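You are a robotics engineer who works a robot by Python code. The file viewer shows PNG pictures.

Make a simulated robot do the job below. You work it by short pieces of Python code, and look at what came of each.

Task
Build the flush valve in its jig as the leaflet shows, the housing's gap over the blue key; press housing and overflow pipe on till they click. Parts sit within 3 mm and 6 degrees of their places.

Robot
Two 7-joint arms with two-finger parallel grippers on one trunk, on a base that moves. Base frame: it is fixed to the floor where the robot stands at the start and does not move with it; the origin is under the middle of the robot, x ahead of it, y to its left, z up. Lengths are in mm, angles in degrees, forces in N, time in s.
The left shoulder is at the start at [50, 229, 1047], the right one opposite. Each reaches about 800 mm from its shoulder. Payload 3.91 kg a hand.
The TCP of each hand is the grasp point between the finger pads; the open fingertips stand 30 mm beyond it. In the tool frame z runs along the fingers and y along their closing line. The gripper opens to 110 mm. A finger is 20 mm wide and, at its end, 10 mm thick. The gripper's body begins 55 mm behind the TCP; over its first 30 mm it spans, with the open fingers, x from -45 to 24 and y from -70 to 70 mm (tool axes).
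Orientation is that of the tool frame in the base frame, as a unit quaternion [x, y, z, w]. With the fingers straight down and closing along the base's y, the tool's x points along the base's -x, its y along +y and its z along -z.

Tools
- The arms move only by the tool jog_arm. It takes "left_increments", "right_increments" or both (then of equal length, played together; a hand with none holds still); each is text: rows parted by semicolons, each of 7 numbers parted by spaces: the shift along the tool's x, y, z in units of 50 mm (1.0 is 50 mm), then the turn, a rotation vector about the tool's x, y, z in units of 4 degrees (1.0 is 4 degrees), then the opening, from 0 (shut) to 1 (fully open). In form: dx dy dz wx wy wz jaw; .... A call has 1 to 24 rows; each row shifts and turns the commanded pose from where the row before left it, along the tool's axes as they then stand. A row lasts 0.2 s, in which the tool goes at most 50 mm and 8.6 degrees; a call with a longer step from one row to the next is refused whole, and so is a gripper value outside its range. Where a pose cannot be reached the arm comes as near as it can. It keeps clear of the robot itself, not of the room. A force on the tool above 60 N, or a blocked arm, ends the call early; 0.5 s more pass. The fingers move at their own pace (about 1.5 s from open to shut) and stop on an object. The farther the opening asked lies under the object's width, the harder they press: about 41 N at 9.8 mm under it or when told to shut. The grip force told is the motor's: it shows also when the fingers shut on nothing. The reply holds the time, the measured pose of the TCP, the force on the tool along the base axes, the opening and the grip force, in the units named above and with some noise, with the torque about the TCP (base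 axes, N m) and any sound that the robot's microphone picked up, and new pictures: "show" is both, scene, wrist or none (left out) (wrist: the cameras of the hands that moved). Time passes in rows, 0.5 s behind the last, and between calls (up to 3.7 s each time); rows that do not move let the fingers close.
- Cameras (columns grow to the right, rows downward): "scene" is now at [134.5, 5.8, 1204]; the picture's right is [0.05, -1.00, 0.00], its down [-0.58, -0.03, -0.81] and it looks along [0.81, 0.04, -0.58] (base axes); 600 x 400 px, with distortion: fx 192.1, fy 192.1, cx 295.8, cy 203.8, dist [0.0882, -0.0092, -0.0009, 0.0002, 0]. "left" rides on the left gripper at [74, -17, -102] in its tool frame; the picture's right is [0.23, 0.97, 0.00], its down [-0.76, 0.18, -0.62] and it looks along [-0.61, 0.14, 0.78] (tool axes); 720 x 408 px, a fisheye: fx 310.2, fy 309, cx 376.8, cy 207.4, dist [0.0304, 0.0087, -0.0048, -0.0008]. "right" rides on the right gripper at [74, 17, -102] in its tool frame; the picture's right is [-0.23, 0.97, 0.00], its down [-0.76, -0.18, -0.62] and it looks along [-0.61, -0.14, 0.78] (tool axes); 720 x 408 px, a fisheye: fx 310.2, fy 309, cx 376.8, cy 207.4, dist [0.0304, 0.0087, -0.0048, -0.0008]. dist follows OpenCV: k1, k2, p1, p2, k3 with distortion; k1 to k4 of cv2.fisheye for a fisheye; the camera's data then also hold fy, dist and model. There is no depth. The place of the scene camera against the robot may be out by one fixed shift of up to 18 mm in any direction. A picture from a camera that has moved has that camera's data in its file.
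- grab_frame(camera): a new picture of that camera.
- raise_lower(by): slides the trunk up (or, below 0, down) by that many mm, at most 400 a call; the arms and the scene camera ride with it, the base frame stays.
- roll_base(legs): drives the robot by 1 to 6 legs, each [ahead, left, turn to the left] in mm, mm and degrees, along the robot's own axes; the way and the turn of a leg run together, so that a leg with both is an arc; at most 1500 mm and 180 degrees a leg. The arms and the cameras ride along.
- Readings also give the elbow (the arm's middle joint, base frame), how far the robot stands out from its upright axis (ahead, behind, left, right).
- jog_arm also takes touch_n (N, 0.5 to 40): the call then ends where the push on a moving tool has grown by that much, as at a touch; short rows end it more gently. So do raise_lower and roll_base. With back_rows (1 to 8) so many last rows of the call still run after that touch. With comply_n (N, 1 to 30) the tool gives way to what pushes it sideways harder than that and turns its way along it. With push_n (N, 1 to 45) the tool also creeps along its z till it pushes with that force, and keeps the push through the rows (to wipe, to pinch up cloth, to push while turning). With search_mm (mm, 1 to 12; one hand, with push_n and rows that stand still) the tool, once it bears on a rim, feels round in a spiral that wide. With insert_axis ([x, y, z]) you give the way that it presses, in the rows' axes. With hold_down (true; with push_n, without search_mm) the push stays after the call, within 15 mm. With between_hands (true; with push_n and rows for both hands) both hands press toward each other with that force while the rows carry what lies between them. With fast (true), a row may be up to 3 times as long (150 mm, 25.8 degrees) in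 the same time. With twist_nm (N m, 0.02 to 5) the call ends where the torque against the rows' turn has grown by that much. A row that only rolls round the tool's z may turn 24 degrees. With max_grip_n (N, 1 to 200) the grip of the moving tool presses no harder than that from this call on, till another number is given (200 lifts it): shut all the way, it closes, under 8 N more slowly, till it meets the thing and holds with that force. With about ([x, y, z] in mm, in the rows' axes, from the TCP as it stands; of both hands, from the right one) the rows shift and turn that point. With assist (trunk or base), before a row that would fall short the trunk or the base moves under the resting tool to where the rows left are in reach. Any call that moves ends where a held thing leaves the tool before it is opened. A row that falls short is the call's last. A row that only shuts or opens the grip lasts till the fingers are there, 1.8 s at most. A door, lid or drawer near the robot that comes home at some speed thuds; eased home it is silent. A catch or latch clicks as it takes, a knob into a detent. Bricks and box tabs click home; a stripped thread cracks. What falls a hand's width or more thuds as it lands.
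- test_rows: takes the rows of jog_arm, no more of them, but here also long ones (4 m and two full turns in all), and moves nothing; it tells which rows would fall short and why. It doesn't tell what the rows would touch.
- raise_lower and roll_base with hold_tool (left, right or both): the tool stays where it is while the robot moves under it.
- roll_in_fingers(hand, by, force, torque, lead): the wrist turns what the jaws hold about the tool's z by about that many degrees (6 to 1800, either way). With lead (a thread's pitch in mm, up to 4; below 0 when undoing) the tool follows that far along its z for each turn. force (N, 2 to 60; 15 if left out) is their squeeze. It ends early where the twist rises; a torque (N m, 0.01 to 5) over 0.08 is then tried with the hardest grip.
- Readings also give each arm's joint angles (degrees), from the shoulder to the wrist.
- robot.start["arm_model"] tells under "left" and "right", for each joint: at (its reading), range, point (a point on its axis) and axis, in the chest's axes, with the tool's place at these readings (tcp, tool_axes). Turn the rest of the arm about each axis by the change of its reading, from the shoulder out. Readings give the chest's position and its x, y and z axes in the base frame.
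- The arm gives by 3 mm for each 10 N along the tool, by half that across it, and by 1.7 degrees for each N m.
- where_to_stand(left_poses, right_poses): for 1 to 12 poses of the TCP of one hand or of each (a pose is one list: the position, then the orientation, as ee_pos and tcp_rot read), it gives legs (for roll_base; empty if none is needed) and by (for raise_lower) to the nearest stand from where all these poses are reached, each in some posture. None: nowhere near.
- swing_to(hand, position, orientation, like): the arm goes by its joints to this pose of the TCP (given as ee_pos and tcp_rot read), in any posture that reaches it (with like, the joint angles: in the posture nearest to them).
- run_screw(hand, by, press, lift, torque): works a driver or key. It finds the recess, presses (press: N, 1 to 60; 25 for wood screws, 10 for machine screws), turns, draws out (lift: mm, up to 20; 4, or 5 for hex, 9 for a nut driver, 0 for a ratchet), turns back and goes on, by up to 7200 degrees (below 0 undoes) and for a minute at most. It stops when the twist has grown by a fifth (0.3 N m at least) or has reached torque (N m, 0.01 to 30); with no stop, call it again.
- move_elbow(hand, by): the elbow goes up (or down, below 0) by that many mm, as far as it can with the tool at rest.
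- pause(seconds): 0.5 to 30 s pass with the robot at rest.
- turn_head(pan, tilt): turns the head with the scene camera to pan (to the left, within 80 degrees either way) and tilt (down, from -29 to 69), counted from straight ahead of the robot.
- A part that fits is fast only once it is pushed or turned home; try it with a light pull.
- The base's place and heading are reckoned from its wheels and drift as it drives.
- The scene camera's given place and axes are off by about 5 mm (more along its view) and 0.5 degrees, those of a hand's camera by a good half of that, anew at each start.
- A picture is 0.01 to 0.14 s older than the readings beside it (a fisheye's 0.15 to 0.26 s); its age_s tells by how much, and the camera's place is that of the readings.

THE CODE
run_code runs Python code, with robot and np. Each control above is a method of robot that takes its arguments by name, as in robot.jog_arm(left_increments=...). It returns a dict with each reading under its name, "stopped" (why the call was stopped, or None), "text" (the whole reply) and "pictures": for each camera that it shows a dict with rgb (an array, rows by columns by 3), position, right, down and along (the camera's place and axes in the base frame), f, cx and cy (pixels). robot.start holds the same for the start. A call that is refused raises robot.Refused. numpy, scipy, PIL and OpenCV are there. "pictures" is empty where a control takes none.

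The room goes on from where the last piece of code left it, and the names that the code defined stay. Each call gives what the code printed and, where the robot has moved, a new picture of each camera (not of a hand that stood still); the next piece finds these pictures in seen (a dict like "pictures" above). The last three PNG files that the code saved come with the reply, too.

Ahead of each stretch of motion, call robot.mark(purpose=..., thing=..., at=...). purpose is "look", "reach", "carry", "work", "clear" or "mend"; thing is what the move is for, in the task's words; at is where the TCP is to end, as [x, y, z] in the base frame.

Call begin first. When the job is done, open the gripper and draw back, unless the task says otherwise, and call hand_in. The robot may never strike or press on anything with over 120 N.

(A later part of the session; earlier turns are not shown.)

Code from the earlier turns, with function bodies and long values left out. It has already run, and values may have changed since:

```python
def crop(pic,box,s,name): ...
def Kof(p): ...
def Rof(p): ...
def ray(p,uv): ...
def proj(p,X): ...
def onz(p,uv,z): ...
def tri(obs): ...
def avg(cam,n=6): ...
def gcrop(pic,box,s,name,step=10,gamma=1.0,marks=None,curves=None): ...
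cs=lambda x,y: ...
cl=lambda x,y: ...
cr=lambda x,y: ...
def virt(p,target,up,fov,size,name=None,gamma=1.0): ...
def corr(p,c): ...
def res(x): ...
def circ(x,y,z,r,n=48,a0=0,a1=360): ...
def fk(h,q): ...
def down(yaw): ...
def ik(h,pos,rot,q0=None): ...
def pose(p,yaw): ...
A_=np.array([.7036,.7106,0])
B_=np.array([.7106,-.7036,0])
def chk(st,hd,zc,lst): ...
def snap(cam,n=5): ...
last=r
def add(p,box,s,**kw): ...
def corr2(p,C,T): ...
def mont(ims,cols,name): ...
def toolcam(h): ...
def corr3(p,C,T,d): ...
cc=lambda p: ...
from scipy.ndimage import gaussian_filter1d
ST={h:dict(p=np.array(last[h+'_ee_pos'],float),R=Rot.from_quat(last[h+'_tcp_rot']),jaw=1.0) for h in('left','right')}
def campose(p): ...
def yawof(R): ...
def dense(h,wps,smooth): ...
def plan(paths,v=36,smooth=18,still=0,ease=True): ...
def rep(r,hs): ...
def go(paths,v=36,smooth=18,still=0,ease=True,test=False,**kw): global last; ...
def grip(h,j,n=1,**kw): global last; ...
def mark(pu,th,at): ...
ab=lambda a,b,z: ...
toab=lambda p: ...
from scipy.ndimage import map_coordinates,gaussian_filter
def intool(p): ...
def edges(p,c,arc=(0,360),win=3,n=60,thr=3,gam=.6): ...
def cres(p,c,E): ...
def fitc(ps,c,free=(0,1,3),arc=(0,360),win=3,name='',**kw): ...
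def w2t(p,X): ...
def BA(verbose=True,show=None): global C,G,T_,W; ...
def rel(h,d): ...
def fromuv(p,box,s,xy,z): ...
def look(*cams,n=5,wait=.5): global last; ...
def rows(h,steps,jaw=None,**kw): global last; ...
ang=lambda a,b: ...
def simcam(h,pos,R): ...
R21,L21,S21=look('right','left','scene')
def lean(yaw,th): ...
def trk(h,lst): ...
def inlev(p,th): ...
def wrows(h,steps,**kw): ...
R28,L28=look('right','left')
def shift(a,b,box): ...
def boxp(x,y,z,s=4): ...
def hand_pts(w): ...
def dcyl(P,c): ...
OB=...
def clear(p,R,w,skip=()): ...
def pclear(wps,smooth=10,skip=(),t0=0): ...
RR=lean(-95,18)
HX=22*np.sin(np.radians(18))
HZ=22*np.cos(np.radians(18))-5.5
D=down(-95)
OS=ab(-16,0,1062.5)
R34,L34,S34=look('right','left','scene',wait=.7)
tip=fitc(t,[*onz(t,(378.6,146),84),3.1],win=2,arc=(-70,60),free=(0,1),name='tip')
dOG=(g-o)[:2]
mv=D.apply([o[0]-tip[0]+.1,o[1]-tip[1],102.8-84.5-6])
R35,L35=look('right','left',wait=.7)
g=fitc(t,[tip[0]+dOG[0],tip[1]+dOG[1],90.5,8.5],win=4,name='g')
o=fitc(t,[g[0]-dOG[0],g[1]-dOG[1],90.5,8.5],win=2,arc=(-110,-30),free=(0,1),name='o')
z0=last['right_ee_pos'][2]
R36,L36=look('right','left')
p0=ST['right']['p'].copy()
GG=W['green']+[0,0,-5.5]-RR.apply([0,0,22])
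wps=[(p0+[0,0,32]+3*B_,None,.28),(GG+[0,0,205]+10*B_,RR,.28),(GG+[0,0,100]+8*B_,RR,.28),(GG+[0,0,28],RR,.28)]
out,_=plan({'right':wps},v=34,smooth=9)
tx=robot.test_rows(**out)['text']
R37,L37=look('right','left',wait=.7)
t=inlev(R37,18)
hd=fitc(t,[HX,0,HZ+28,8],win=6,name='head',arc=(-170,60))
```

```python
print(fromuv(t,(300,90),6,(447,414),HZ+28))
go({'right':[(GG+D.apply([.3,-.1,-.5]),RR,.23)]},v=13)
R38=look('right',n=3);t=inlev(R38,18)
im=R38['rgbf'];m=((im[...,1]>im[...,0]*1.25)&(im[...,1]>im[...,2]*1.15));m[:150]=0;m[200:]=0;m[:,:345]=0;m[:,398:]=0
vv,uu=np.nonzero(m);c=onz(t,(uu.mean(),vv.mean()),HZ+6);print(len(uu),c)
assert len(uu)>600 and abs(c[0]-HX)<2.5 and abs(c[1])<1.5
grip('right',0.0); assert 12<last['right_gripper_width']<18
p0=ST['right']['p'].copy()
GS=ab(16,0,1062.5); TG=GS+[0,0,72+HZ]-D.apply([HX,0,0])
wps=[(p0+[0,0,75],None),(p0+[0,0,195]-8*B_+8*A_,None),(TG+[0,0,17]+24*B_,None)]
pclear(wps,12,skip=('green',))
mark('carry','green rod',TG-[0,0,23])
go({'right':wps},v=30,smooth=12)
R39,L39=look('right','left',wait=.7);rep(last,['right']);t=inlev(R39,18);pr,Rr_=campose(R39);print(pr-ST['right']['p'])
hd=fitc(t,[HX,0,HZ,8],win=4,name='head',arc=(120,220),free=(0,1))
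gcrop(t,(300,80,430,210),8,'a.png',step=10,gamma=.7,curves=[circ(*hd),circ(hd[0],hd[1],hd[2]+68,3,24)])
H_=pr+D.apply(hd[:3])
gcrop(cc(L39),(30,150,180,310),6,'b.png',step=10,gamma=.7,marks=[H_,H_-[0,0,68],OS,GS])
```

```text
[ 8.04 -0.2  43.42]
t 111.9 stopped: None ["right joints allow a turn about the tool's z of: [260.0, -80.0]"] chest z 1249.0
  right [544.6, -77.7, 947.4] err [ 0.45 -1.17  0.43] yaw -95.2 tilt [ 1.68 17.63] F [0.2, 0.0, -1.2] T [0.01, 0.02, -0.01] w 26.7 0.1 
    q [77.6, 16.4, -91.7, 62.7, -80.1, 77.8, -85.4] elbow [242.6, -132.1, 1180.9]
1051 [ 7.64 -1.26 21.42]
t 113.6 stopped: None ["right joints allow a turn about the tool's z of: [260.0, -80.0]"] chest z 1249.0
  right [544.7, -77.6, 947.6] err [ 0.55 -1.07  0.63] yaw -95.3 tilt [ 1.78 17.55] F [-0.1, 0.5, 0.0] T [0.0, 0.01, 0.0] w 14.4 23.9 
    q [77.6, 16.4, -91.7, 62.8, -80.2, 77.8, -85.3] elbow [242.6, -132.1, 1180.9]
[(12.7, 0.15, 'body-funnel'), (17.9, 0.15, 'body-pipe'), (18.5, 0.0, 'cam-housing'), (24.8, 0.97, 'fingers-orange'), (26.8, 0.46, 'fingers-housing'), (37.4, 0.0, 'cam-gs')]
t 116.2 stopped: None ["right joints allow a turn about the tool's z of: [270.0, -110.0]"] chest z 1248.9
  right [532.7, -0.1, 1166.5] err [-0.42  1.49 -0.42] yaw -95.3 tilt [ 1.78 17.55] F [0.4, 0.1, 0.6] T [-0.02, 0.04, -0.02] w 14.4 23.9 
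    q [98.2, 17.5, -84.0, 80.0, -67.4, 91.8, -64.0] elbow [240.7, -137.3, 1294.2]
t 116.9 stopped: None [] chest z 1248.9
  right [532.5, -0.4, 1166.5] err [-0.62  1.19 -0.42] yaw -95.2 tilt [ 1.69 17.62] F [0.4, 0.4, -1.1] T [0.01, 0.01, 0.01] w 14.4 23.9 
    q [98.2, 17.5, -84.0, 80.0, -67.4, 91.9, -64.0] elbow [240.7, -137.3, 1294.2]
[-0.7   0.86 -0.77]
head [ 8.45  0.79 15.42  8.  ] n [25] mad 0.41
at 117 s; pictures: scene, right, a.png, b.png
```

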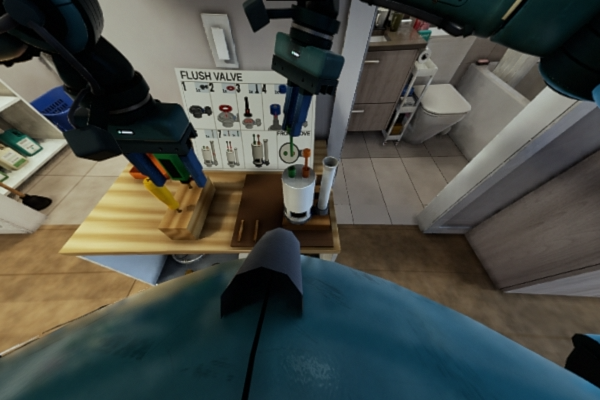

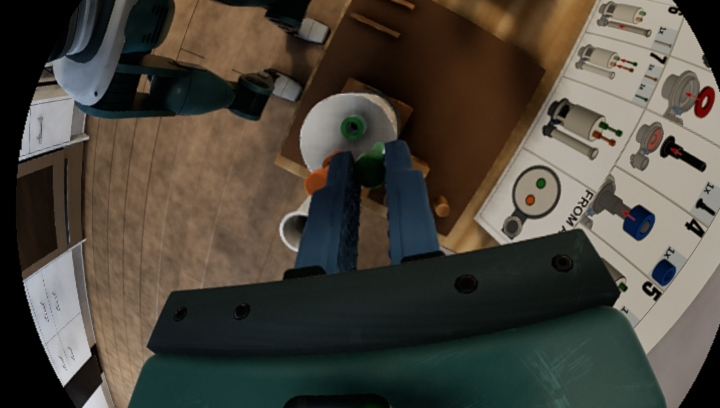

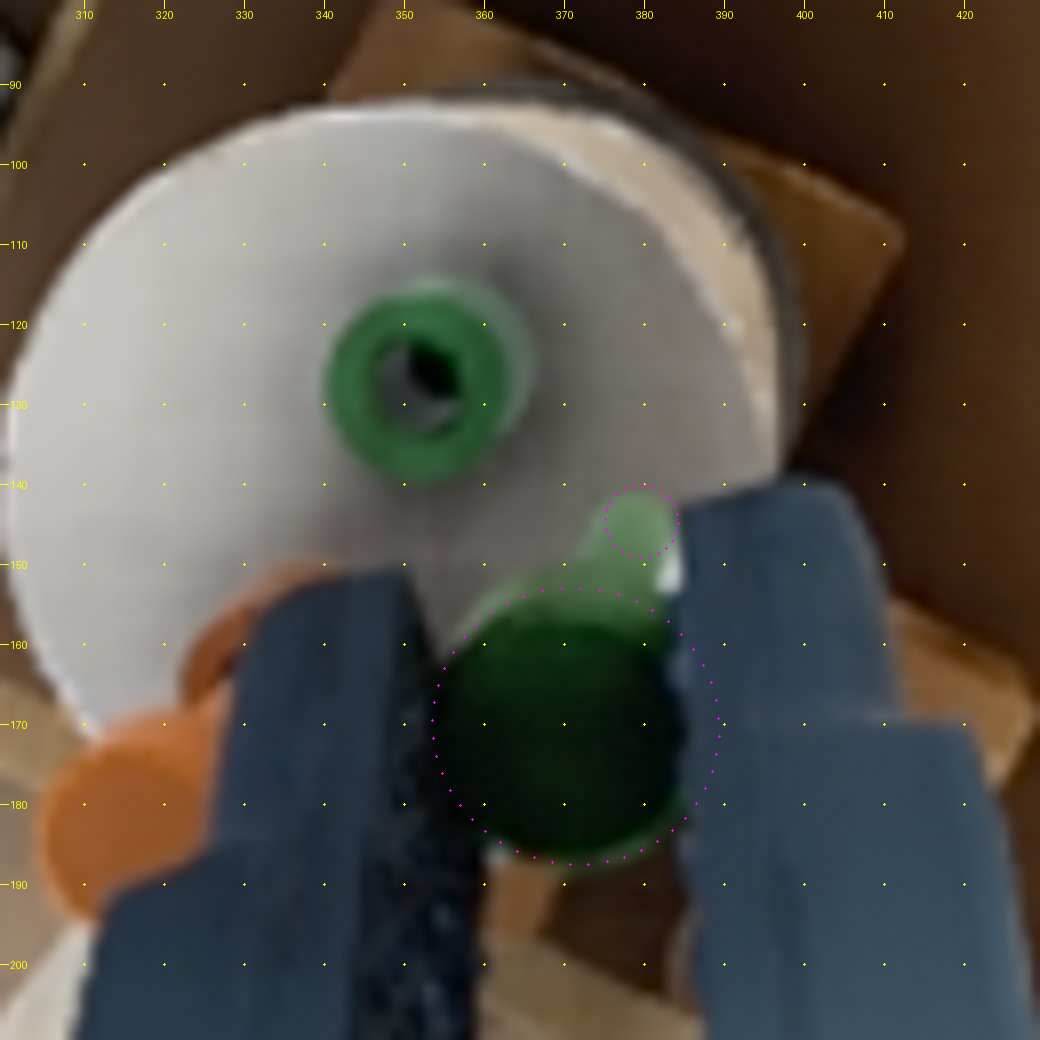

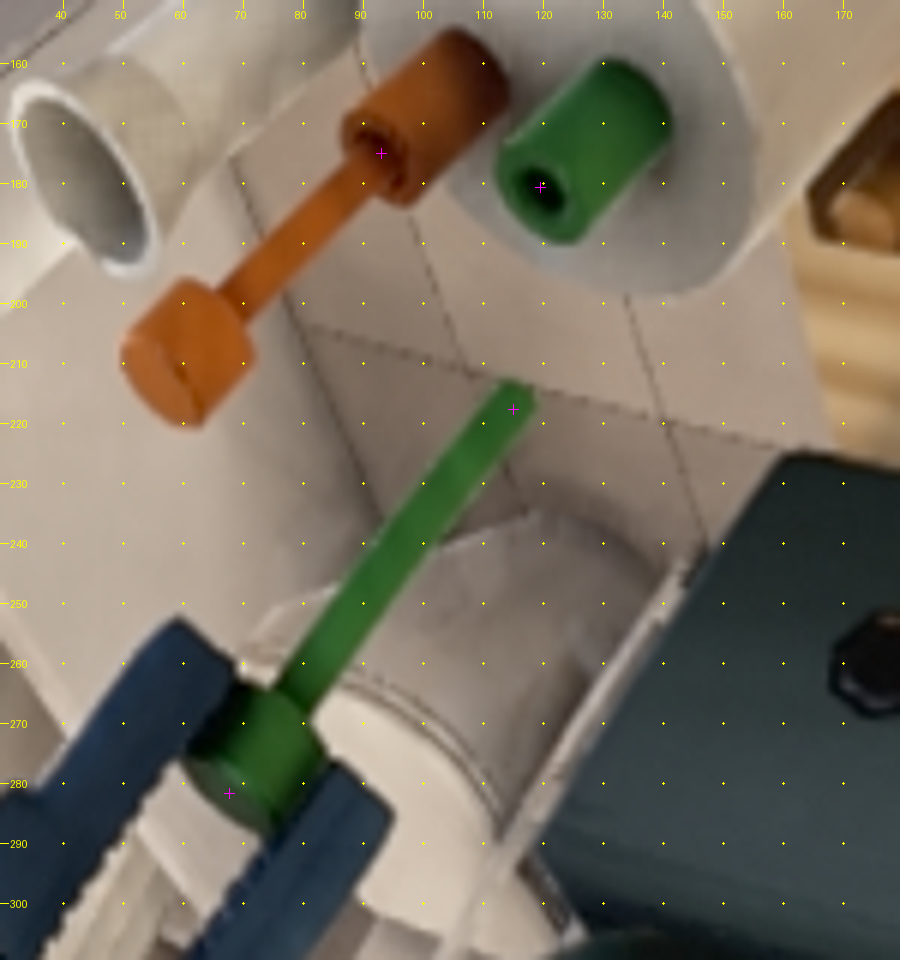

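```python
tip=fitc(t,[*onz(t,(378.8,144.5),85.3),3.1],win=2,arc=(-70,60),free=(0,1),name='tip',thr=1.5)
g=fitc(t,[*onz(t,(351.7,128),103.8),8.5],win=2,arc=(120,330),name='g')
mv=D.apply([g[0]-tip[0],g[1]-tip[1],103.8-85.8-6]);print(mv)
assert np.linalg.norm(mv[:2]+24*B_[:2])<4
go({'right':[(ST['right']['p']+mv,None)]},v=9)
R40,L40=look('right','left',wait=.7);rep(last,['right']);t=inlev(R40,18)
g=fitc(t,[tip[0],tip[1],91.8,8.5],win=2.5,arc=(-110,-20),free=(0,1),name='g')
ht=fitc(t,[tip[0]-dOG[0]/2,tip[1]-dOG[1]/2,113.8,39.8],win=3,arc=(-130,120),name='housing top');print('sleeve from housing',ht[:2]+dOG/2)
gcrop(t,(325,95,425,185),10,'a.png',step=0,gamma=.7,curves=[circ(*g),circ(*tip,24),circ(*ht,90)])
gcrop(cc(L40),(85,155,155,220),12,'b.png',step=10,gamma=.7,curves=[np.array([GS+[0,0,z] for z in np.arange(-22,40,2)])])
print(sorted([(round(float(v),1),n_) for n_,v in clear(ST['right']['p']-[0,0,27],RR,25,('green',)).items()])[:3])
```

```text
tip [ 7.7  -0.64 85.3   3.1 ] n [60] mad 0.17
g [ 21.46 -18.24 103.8    8.27] n [60] mad 0.20
[-16.33  15.24 -12.  ]
t 118.4 stopped: None ["right joints allow a turn about the tool's z of: [270.0, -110.0]"] chest z 1248.9
  right [516.4, 14.1, 1154.8] err [-0.39  0.45 -0.12] yaw -95.2 tilt [ 1.69 17.62] F [0.5, -0.2, 0.3] T [0.0, 0.0, 0.01] w 14.4 24.5 
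    q [97.1, 19.8, -84.3, 86.8, -68.1, 89.5, -60.2] elbow [230.9, -143.8, 1286.6]
t 119.1 stopped: None [] chest z 1248.9
  right [516.3, 13.9, 1154.7] err [-0.49  0.25 -0.22] yaw -95.3 tilt [ 1.61 17.55] F [0.6, 0.1, 0.0] T [-0.01, -0.01, 0.01] w 14.4 23.4 
    q [97.1, 19.8, -84.3, 86.8, -68.1, 89.5, -60.2] elbow [230.9, -143.8, 1286.6]
g [ 8.07 -0.54 91.8   8.5 ] n [60] mad 0.18
housing top [ -4.15 -11.09 113.8   39.97] n [49] mad 0.20
sleeve from housing [ 8.17 -0.8 ]
[(2.0, 'fingers-orange'), (33.8, 'fingers-gs'), (34.1, 'fingers-os')]
at 119 s; pictures: scene, right, a.png, b.png
```

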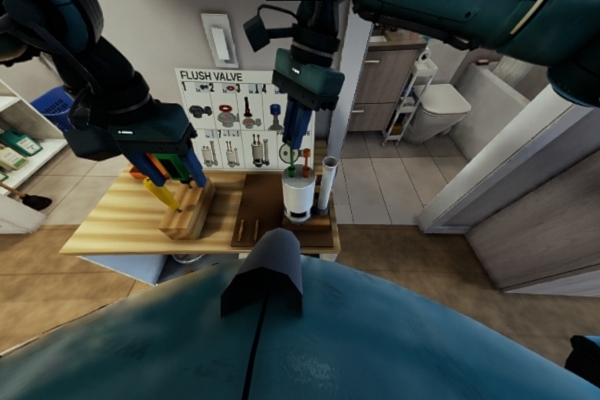

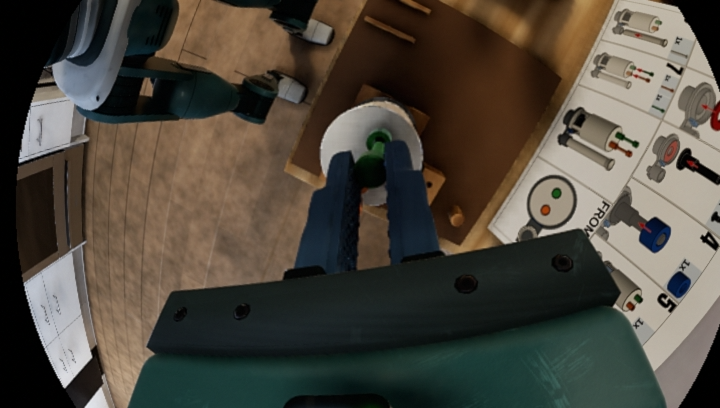

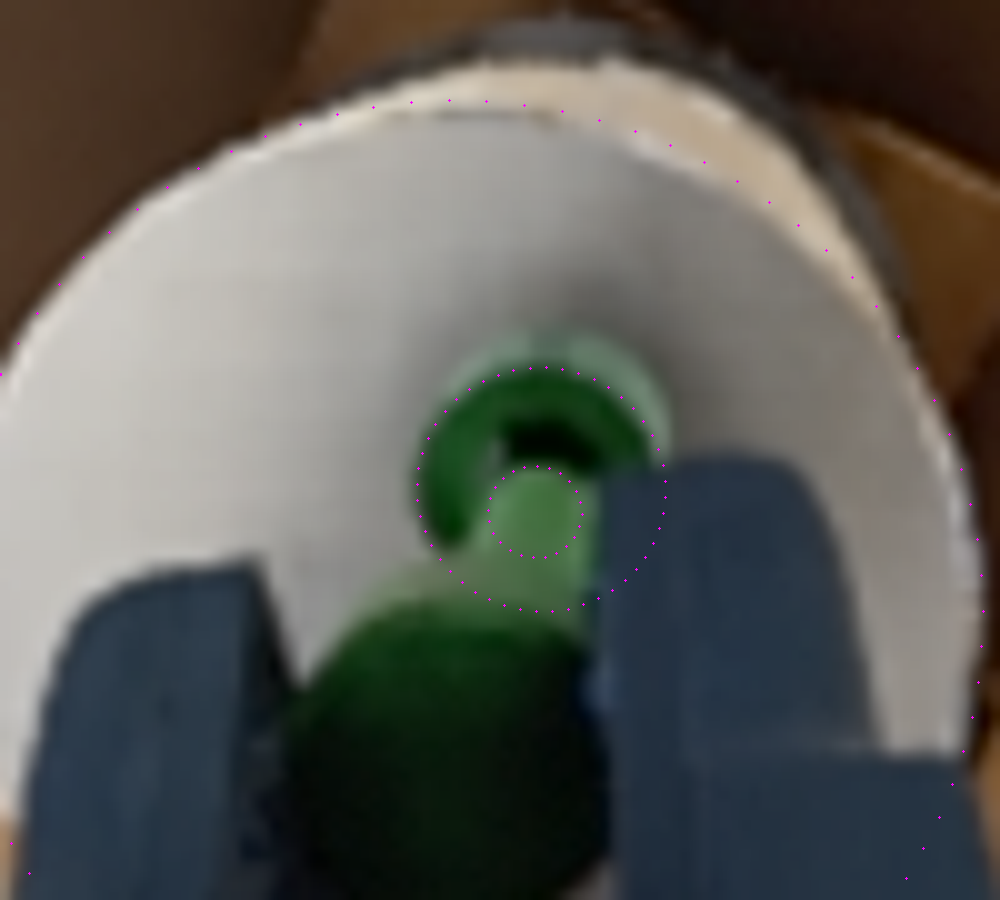

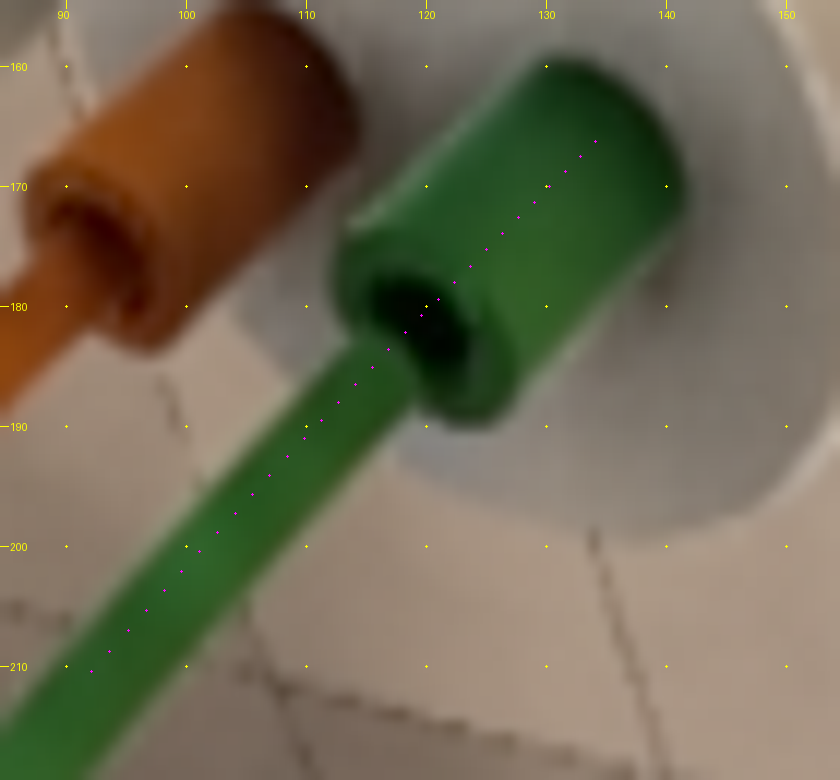

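```python
z0=last['right_ee_pos'][2]
wrows('right',[D.apply([.3,0,1.8])]+[(0,0,-1.8)]*4+[(0,0,-2.5)]*6+[(0,0,-1.4)]*6,touch_n=3)
R41,L41=look('right','left');rep(last,['right']);t=inlev(R41,18);print('went',z0-last['right_ee_pos'][2])
gcrop(cc(L41),(25,140,155,260),8,'b.png',step=10,gamma=.7,curves=[np.array([s+[0,0,z] for z in np.arange(-22,50,2)]) for s in(OS,GS)])
```

```text
t 120.6 stopped: stopped in row 5 (right hand): the force on the tool changed by as much as was asked; the commanded pose now lies on the row's line, as far along as the tool got ["right joints allow a turn about the tool's z of: [270.0, -110.0]", "stopped in row 5 (right hand): the force on the tool changed by as much as was asked; the commanded pose now lies on the row's line, as far along as the tool got"] chest z 1248.9
  right [517.2, 13.1, 1149.7] err [ 0.38 -0.85 27.18] yaw -95.2 tilt [ 1.68 17.63] F [0.4, 0.1, 1.2] T [0.04, 0.03, 0.01] w 14.4 24.3 
    q [96.6, 19.8, -84.4, 86.8, -68.5, 89.2, -60.3] elbow [230.6, -143.5, 1285.7]
t 121.1 stopped: None [] chest z 1248.9
  right [517.2, 13.1, 1149.7] err [0. 0. 0.] yaw -95.2 tilt [ 1.68 17.63] F [-1.0, -0.8, 0.0] T [0.05, 0.01, 0.02] w 14.4 24.0 
    q [96.6, 19.8, -84.4, 86.8, -68.5, 89.2, -60.3] elbow [230.6, -143.5, 1285.7]
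went 5.0
at 121 s; pictures: scene, right, b.png
```

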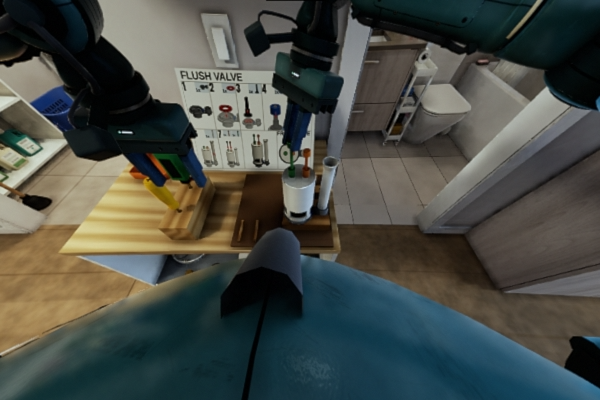

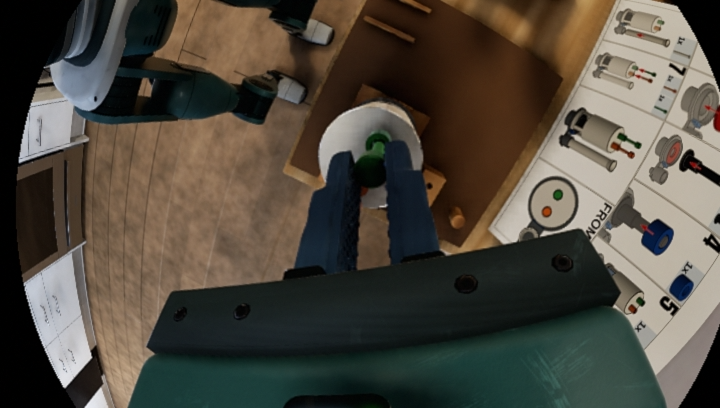

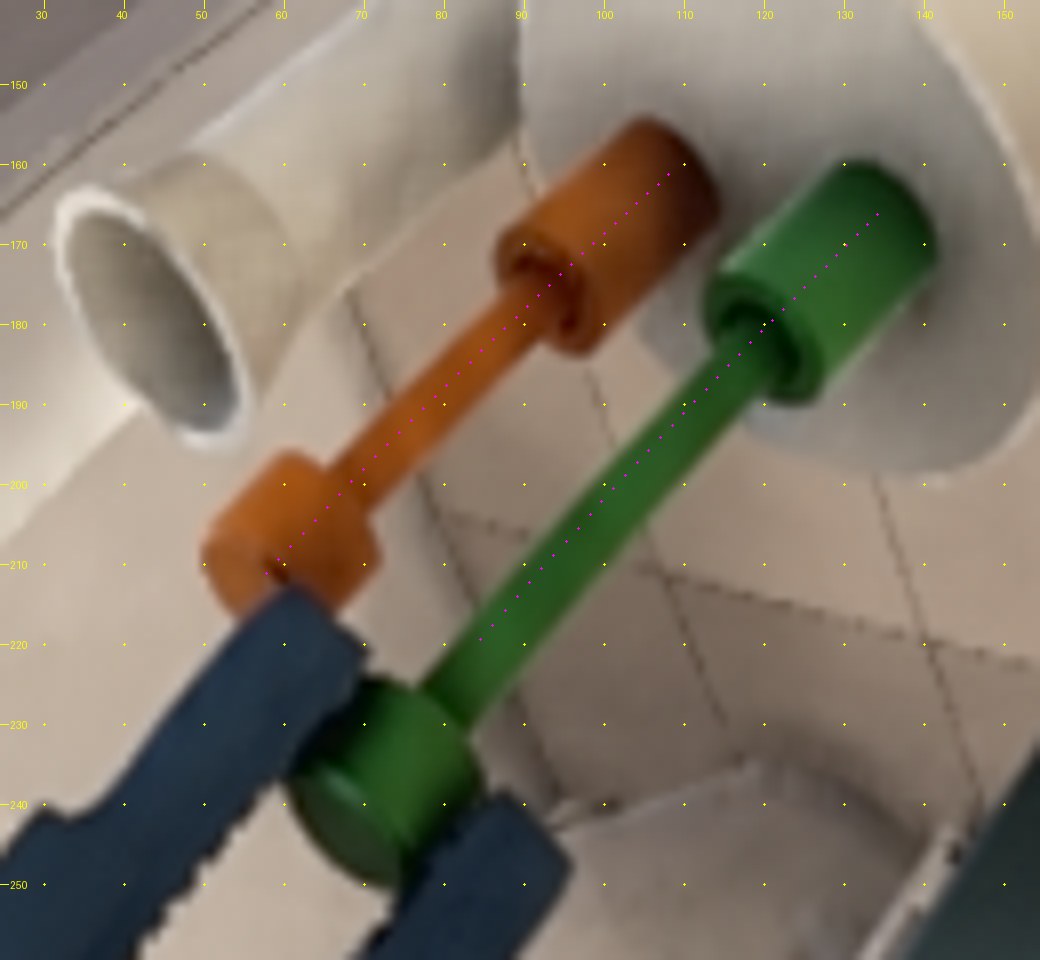

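```python
R41,L41=look('right','left',wait=0,n=8);t=inlev(R41,18)
tip2=fitc(t,tip,win=1.5,arc=(-70,60),free=(0,1),name='tip',thr=1.5)
g=fitc(t,[tip[0]+1,tip[1]-1,86.3,8.5],win=2.5,arc=(-110,-20),free=(0,1),name='g')
ht=fitc(t,[g[0]-dOG[0]/2,g[1]-dOG[1]/2,108.3,39.9],win=3,arc=(-130,120),name='housing top');print('sleeve from housing',ht[:2]+dOG/2)
print('needed, world',D.apply([*(g[:2]-tip2[:2]),0]))
print('housing shift in left cam',shift(L40,L41,(95,150,116,172)),shift(L40,L41,(280,30,360,110)))
gcrop(t,(355,118,405,168),16,'a.png',step=0,gamma=.7,curves=[circ(*g),circ(*g[:3],3.6,24)])
gcrop(cc(L41),(100,165,140,205),18,'b.png',step=10,gamma=.6,curves=[np.array([GS+[0,0,z] for z in np.arange(-22,40,2)])])
```

```text
tip [ 7.88 -0.42 85.3   3.1 ] n [49] mad 0.17
g [ 7.73 -0.75 86.3   8.5 ] n [59] mad 0.18
housing top [ -4.17 -11.23 108.3   39.69] n [47] mad 0.16
sleeve from housing [ 8.15 -0.94]
needed, world [-0.34 -0.12  0.  ]
housing shift in left cam [0.2  0.17] [0.02 0.02]
at 121 s; pictures: a.png, b.png
```

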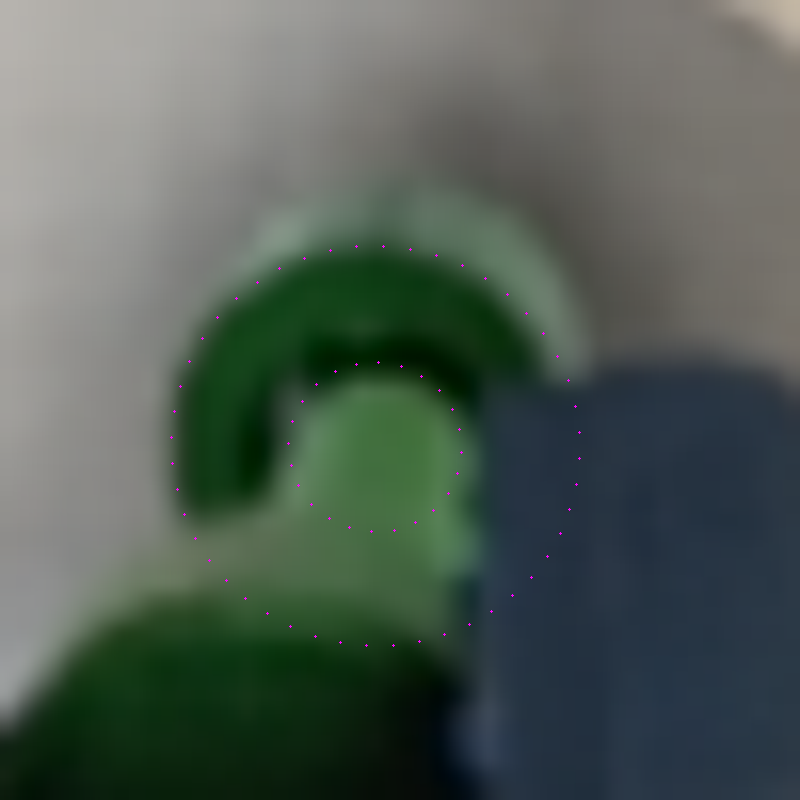

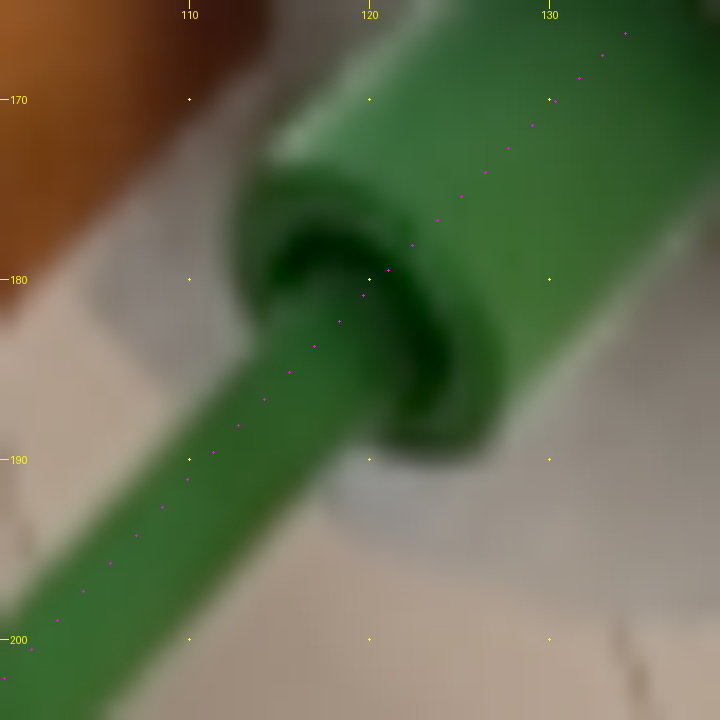

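```python
def midline(p,S_,z0,z1,r):
    v=(S_-p['position'])*[1,1,0]; v/=np.linalg.norm(v); n=np.array([v[1],-v[0],0])
    s=np.arange(-r-3,r+3.01,.05); zs=np.linspace(z0,z1,12)
    X=S_+zs[:,None,None]*np.array([0,0,1.])+s[None,:,None]*n; uv=proj(p,X.reshape(-1,3))
    pr_=np.stack([map_coordinates(p['rgbf'][...,k],[uv[:,1],uv[:,0]],order=3) for k in range(3)],-1).reshape(len(zs),-1,3).mean(0)
    g=np.linalg.norm(gaussian_filter1d(pr_,8,axis=0,order=1),axis=1)
    a=s[np.where(abs(s+r)<1.8,g,0).argmax()];b=s[np.where(abs(s-r)<1.8,g,0).argmax()]
    return round((a+b)/2,2),round((b-a)/2,2),n
for nm,p,S_ in[('o before',L35,OS),('o in',L36,OS),('g before',L40,GS),('g now',L41,GS)]:
    w=cc(p); print(nm,'sleeve',midline(w,S_,-8,-1,8.5)[:2],'rod',midline(w,S_,11,17,3.2)[:2],midline(w,S_,22,30,3.2)[:2])
print('n in lev',D.inv().apply(midline(w,GS,-8,-1,8.5)[2]))
for nm,p,zz in[('o before',R35,90.5),('o in',R36,64.2),('g before',R40,91.8),('g now',R41,86.3)]:
    tt=inlev(p,18); sg=1 if nm[0]=='o' else -1
    h_=fitc(tt,[7.7+sg*dOG[0]/2,-.5+sg*dOG[1]/2,zz+22,39.9],win=3,arc=(-130,130),free=(0,1),name=nm); print('   sleeve',h_[:2]-sg*dOG/2)
mont([gcrop(inlev(p,18),(360,122,398,162),16,None,step=10,gamma=.6) for p in(R34,R35,R39,R41)],2,'a.png')
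```

```text
o before sleeve (np.float64(-0.7), np.float64(8.05)) rod (np.float64(-0.25), np.float64(3.2)) (np.float64(-0.3), np.float64(3.15))
o in sleeve (np.float64(-0.8), np.float64(8.15)) rod (np.float64(-1.05), np.float64(3.2)) (np.float64(-1.08), np.float64(3.17))
g before sleeve (np.float64(-0.25), np.float64(8.5)) rod (np.float64(-0.88), np.float64(3.22)) (np.float64(-0.93), np.float64(3.12))
g now sleeve (np.float64(-0.25), np.float64(8.4)) rod (np.float64(-1.25), np.float64(3.25)) (np.float64(-1.25), np.float64(3.2))
n in lev [-0.01 -1.    0.  ]
o before [ 20.07   9.93 112.5   39.9 ] n [58] mad 0.19
   sleeve [ 7.75 -0.36]
o in [19.41  9.6  86.2  39.9 ] n [56] mad 0.20
   sleeve [ 7.09 -0.7 ]
g before [ -3.94 -10.97 113.8   39.9 ] n [45] mad 0.20
   sleeve [ 8.38 -0.68]
g now [ -4.48 -11.25 108.3   39.9 ] n [44] mad 0.31
   sleeve [ 7.84 -0.96]
at 121 s; pictures: a.png
```

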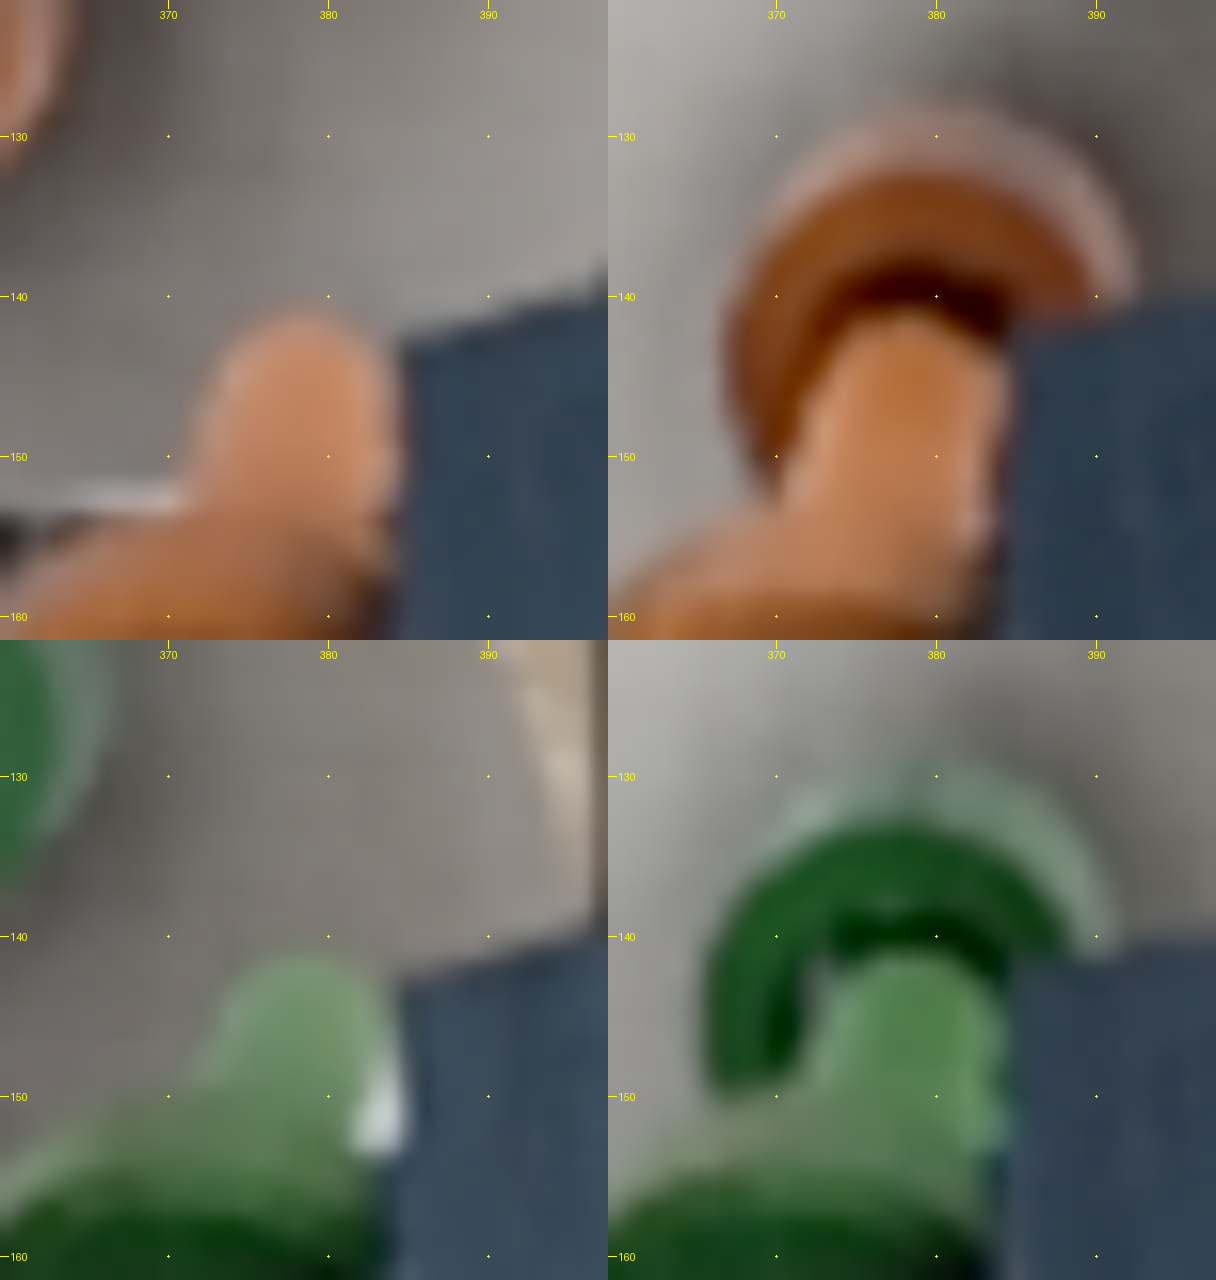

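```python
ST['right']['R']=lean(-95.2,18)
wrows('right',[D.apply([.15,-.8,-.4]),(0,0,-.8),(0,0,-1.2),(0,0,-1.5),(0,0,-1.8)]+[(0,0,-2.5)]*5+[(0,0,-1.4)]*7,touch_n=3)
R42,L42=look('right','left');rep(last,['right']);print('went',z0-last['right_ee_pos'][2])
w=cc(L42); print('sleeve',midline(w,GS,-8,-1,8.5)[:2],'rod',midline(w,GS,11,17,3.2)[:2])
gcrop(cc(L42),(25,140,155,260),8,'b.png',step=10,gamma=.7,curves=[np.array([s+[0,0,z] for z in np.arange(-22,50,2)]) for s in(OS,GS)])
```

```text
t 122.7 stopped: stopped in row 5 (right hand): the force on the tool changed by as much as was asked; the commanded pose now lies on the row's line, as far along as the tool got ["right joints allow a turn about the tool's z of: [270.0, -110.0]", "stopped in row 5 (right hand): the force on the tool changed by as much as was asked; the commanded pose now lies on the row's line, as far along as the tool got"] chest z 1248.9
  right [516.9, 14.4, 1148.9] err [ 0.48  1.08 26.4 ] yaw -95.2 tilt [ 1.68 17.63] F [0.6, 0.6, 0.1] T [0.07, -0.01, 0.02] w 14.4 24.5 
    q [96.5, 19.9, -84.4, 87.1, -68.6, 89.1, -60.2] elbow [231.4, -147.1, 1285.5]
t 123.2 stopped: None [] chest z 1248.9
  right [516.9, 14.4, 1149.0] err [0.  0.  0.1] yaw -95.2 tilt [ 1.68 17.63] F [0.8, 1.1, -0.1] T [0.04, 0.01, -0.02] w 14.4 24.4 
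    q [96.5, 19.9, -84.4, 87.1, -68.6, 89.1, -60.2] elbow [231.4, -147.1, 1285.5]
went 5.7000000000000455
sleeve (np.float64(-0.27), np.float64(8.43)) rod (np.float64(-0.88), np.float64(3.22))
at 123 s; pictures: scene, b.png
```

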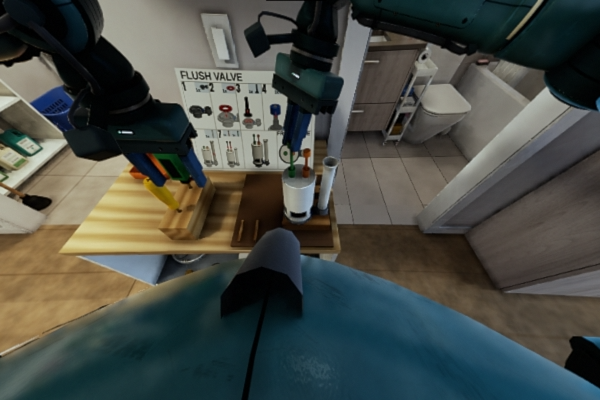

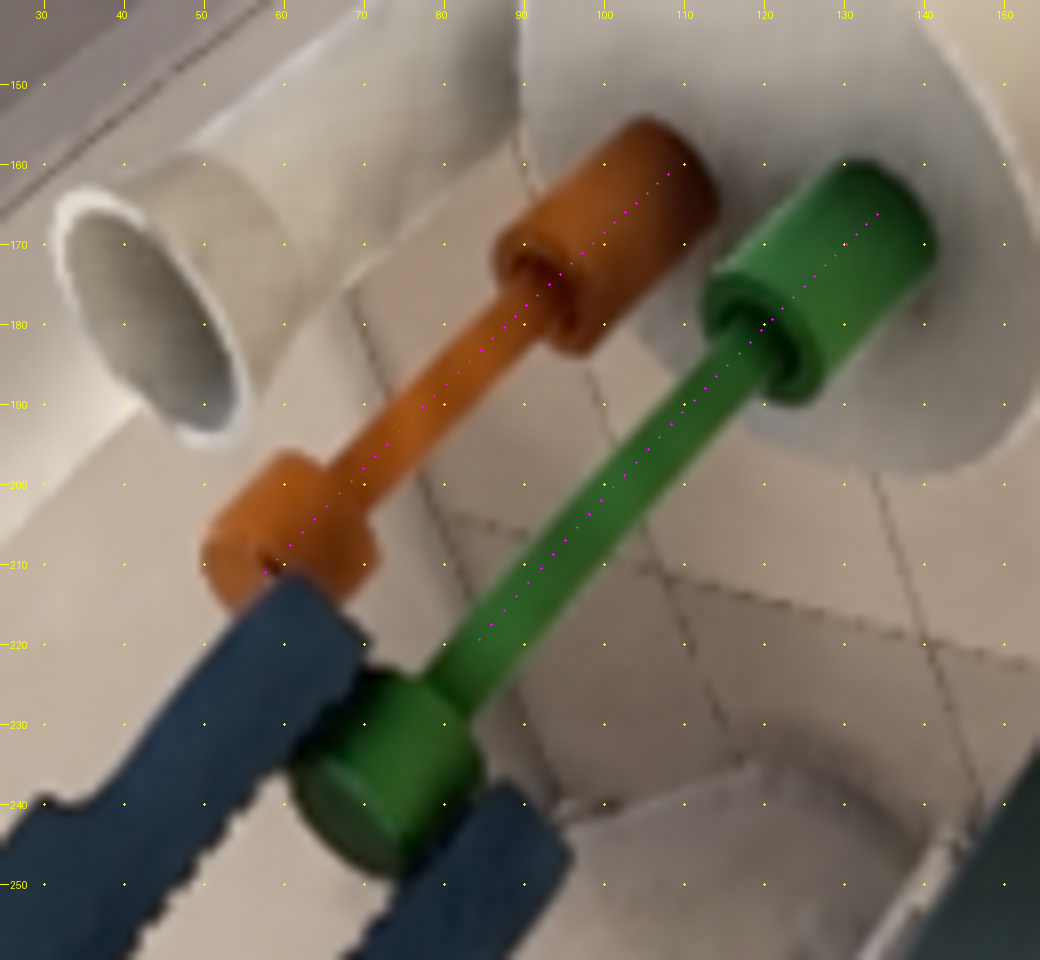

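```python
R42,L42=look('right','left',wait=0,n=10);t=inlev(R42,18)
tip2=fitc(t,[7.7,-.5,85.5,3.2],win=1.5,arc=(-70,60),free=(0,1),name='tip',thr=1.5)
g=fitc(t,[8,-1,85.5,8.5],win=2.5,arc=(-110,-20),free=(0,1),name='g')
g=fitc(t,[8,-1,85.5,8.5],win=1.5,arc=(-110,70),name='g wide')
h_=fitc(t,[7.7-dOG[0]/2,-.5-dOG[1]/2,107.5,39.9],win=3,arc=(-130,130),free=(0,1),name='h'); print('   sleeve',h_[:2]+dOG/2)
print('image shift 41->42 (housing edge)',shift(R41,R42,(315,105,350,150)),'rod',shift(R41,R42,(356,149,382,160)))
mont([gcrop(inlev(p,18),(360,122,398,162),16,None,step=10,gamma=.6) for p in(R41,R42)]+[gcrop(p,(100,163,138,203),16,None,step=10,gamma=.55) for p in(L41,L42)],2,'a.png')
gcrop(R28,(332,0,392,70),14,'b.png',step=10,gamma=.6)
```

```text
tip [ 7.72 -0.87 85.5   3.2 ] n [60] mad 0.16
g [ 7.39 -0.4  85.5   8.5 ] n [57] mad 0.19
g wide [ 7.63 -0.58 85.5   8.25] n [59] mad 0.16
h [ -4.92 -10.82 107.5   39.9 ] n [43] mad 0.25
   sleeve [ 7.4  -0.52]
image shift 41->42 (housing edge) [0.33 0.59] rod [ 0.01 -0.04]
at 123 s; pictures: a.png, b.png
```

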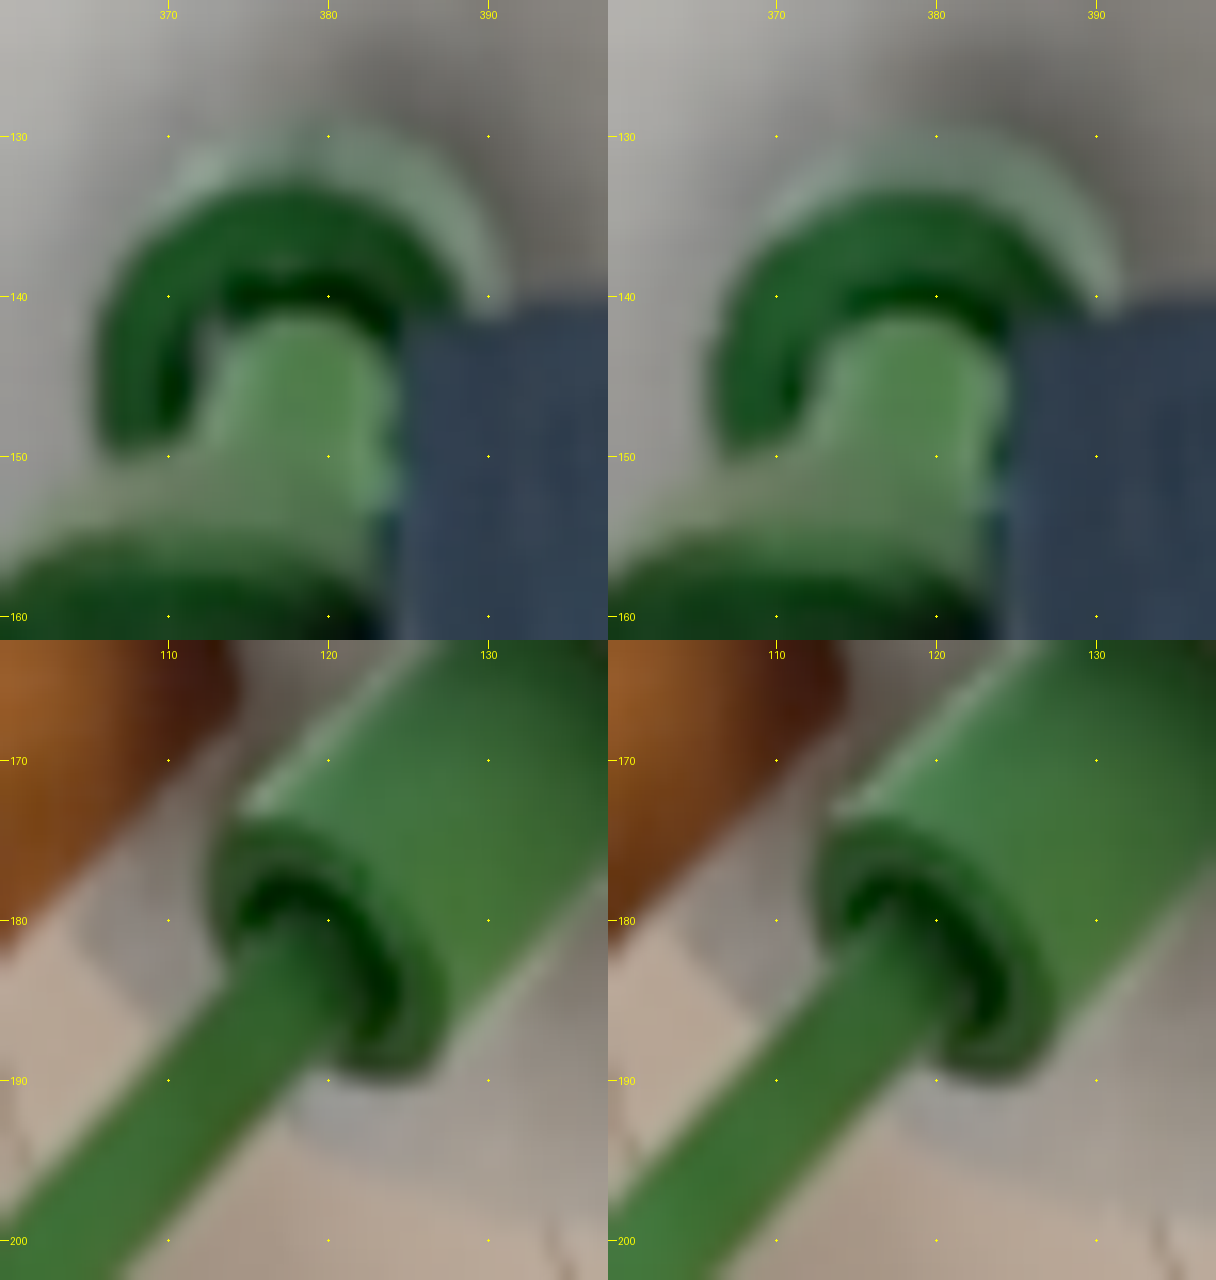

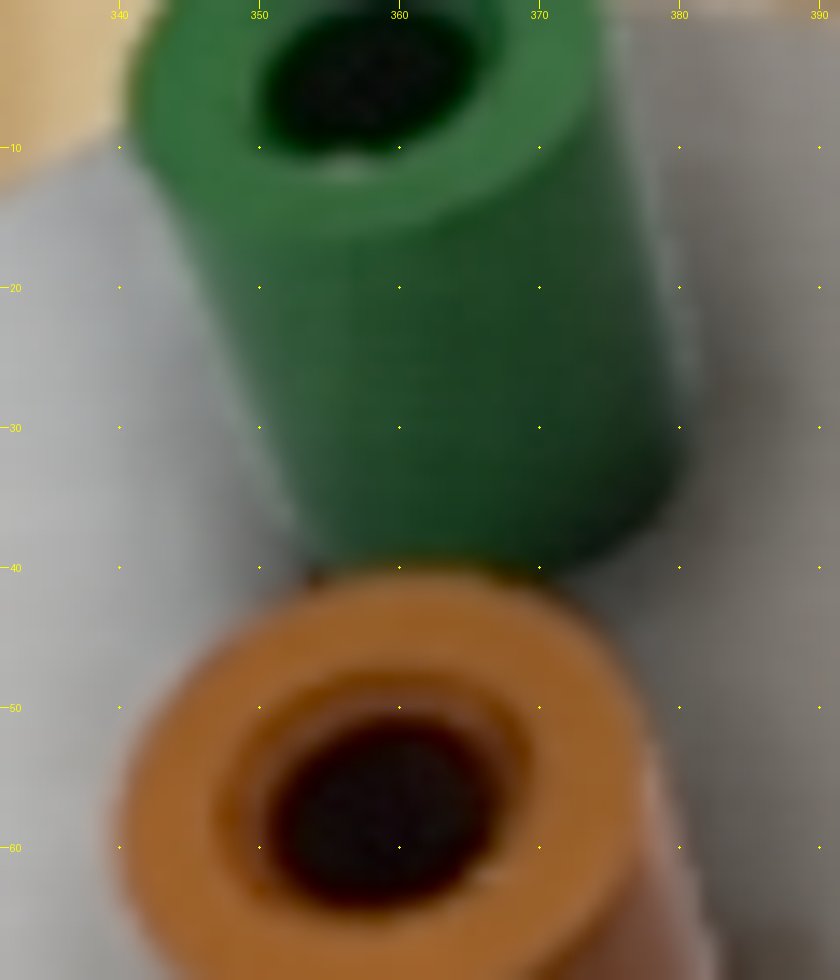

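```python
ST['right']['R']=lean(-95.2,18)
wrows('right',[D.apply([-.15,-.4,.3]),(0,0,-.8),(0,0,-1),(0,0,-1),(0,0,-1.2),(0,0,-1.5),(0,0,-2)]+[(0,0,-2.5)]*4+[(0,0,-1.3)]*4,touch_n=8)
R43,L43=look('right','left');rep(last,['right']);print('went',z0-last['right_ee_pos'][2])
w=cc(L43); print('sleeve',midline(w,GS,-8,-1,8.5)[:2],'rod',midline(w,GS,11,17,3.2)[:2])
gcrop(cc(L43),(25,140,155,260),8,'b.png',step=10,gamma=.7,curves=[np.array([s+[0,0,z] for z in np.arange(-22,50,2)]) for s in(OS,GS)])
```

```text
t 126.4 stopped: None ["right joints allow a turn about the tool's z of: [270.0, -110.0]"] chest z 1249.0
  right [516.5, 14.0, 1128.3] err [ 0.01 -0.29  2.4 ] yaw -95.2 tilt [ 1.85 17.61] F [0.0, 0.5, 6.4] T [0.06, 0.02, 0.02] w 14.4 24.0 
    q [94.5, 20.5, -85.4, 88.1, -70.2, 87.3, -60.6] elbow [230.7, -147.9, 1273.1]
t 127.0 stopped: None [] chest z 1248.9
  right [516.5, 14.1, 1128.3] err [ 0.01 -0.19  2.4 ] yaw -95.2 tilt [ 1.85 17.61] F [0.0, 0.4, 6.0] T [0.12, 0.0, -0.01] w 14.4 24.0 
    q [94.5, 20.5, -85.3, 88.1, -70.2, 87.3, -60.6] elbow [230.7, -147.9, 1273.1]
went 26.40000000000009
sleeve (np.float64(0.25), np.float64(8.4)) rod (np.float64(-0.3), np.float64(3.25))
at 127 s; pictures: scene, right, b.png
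```

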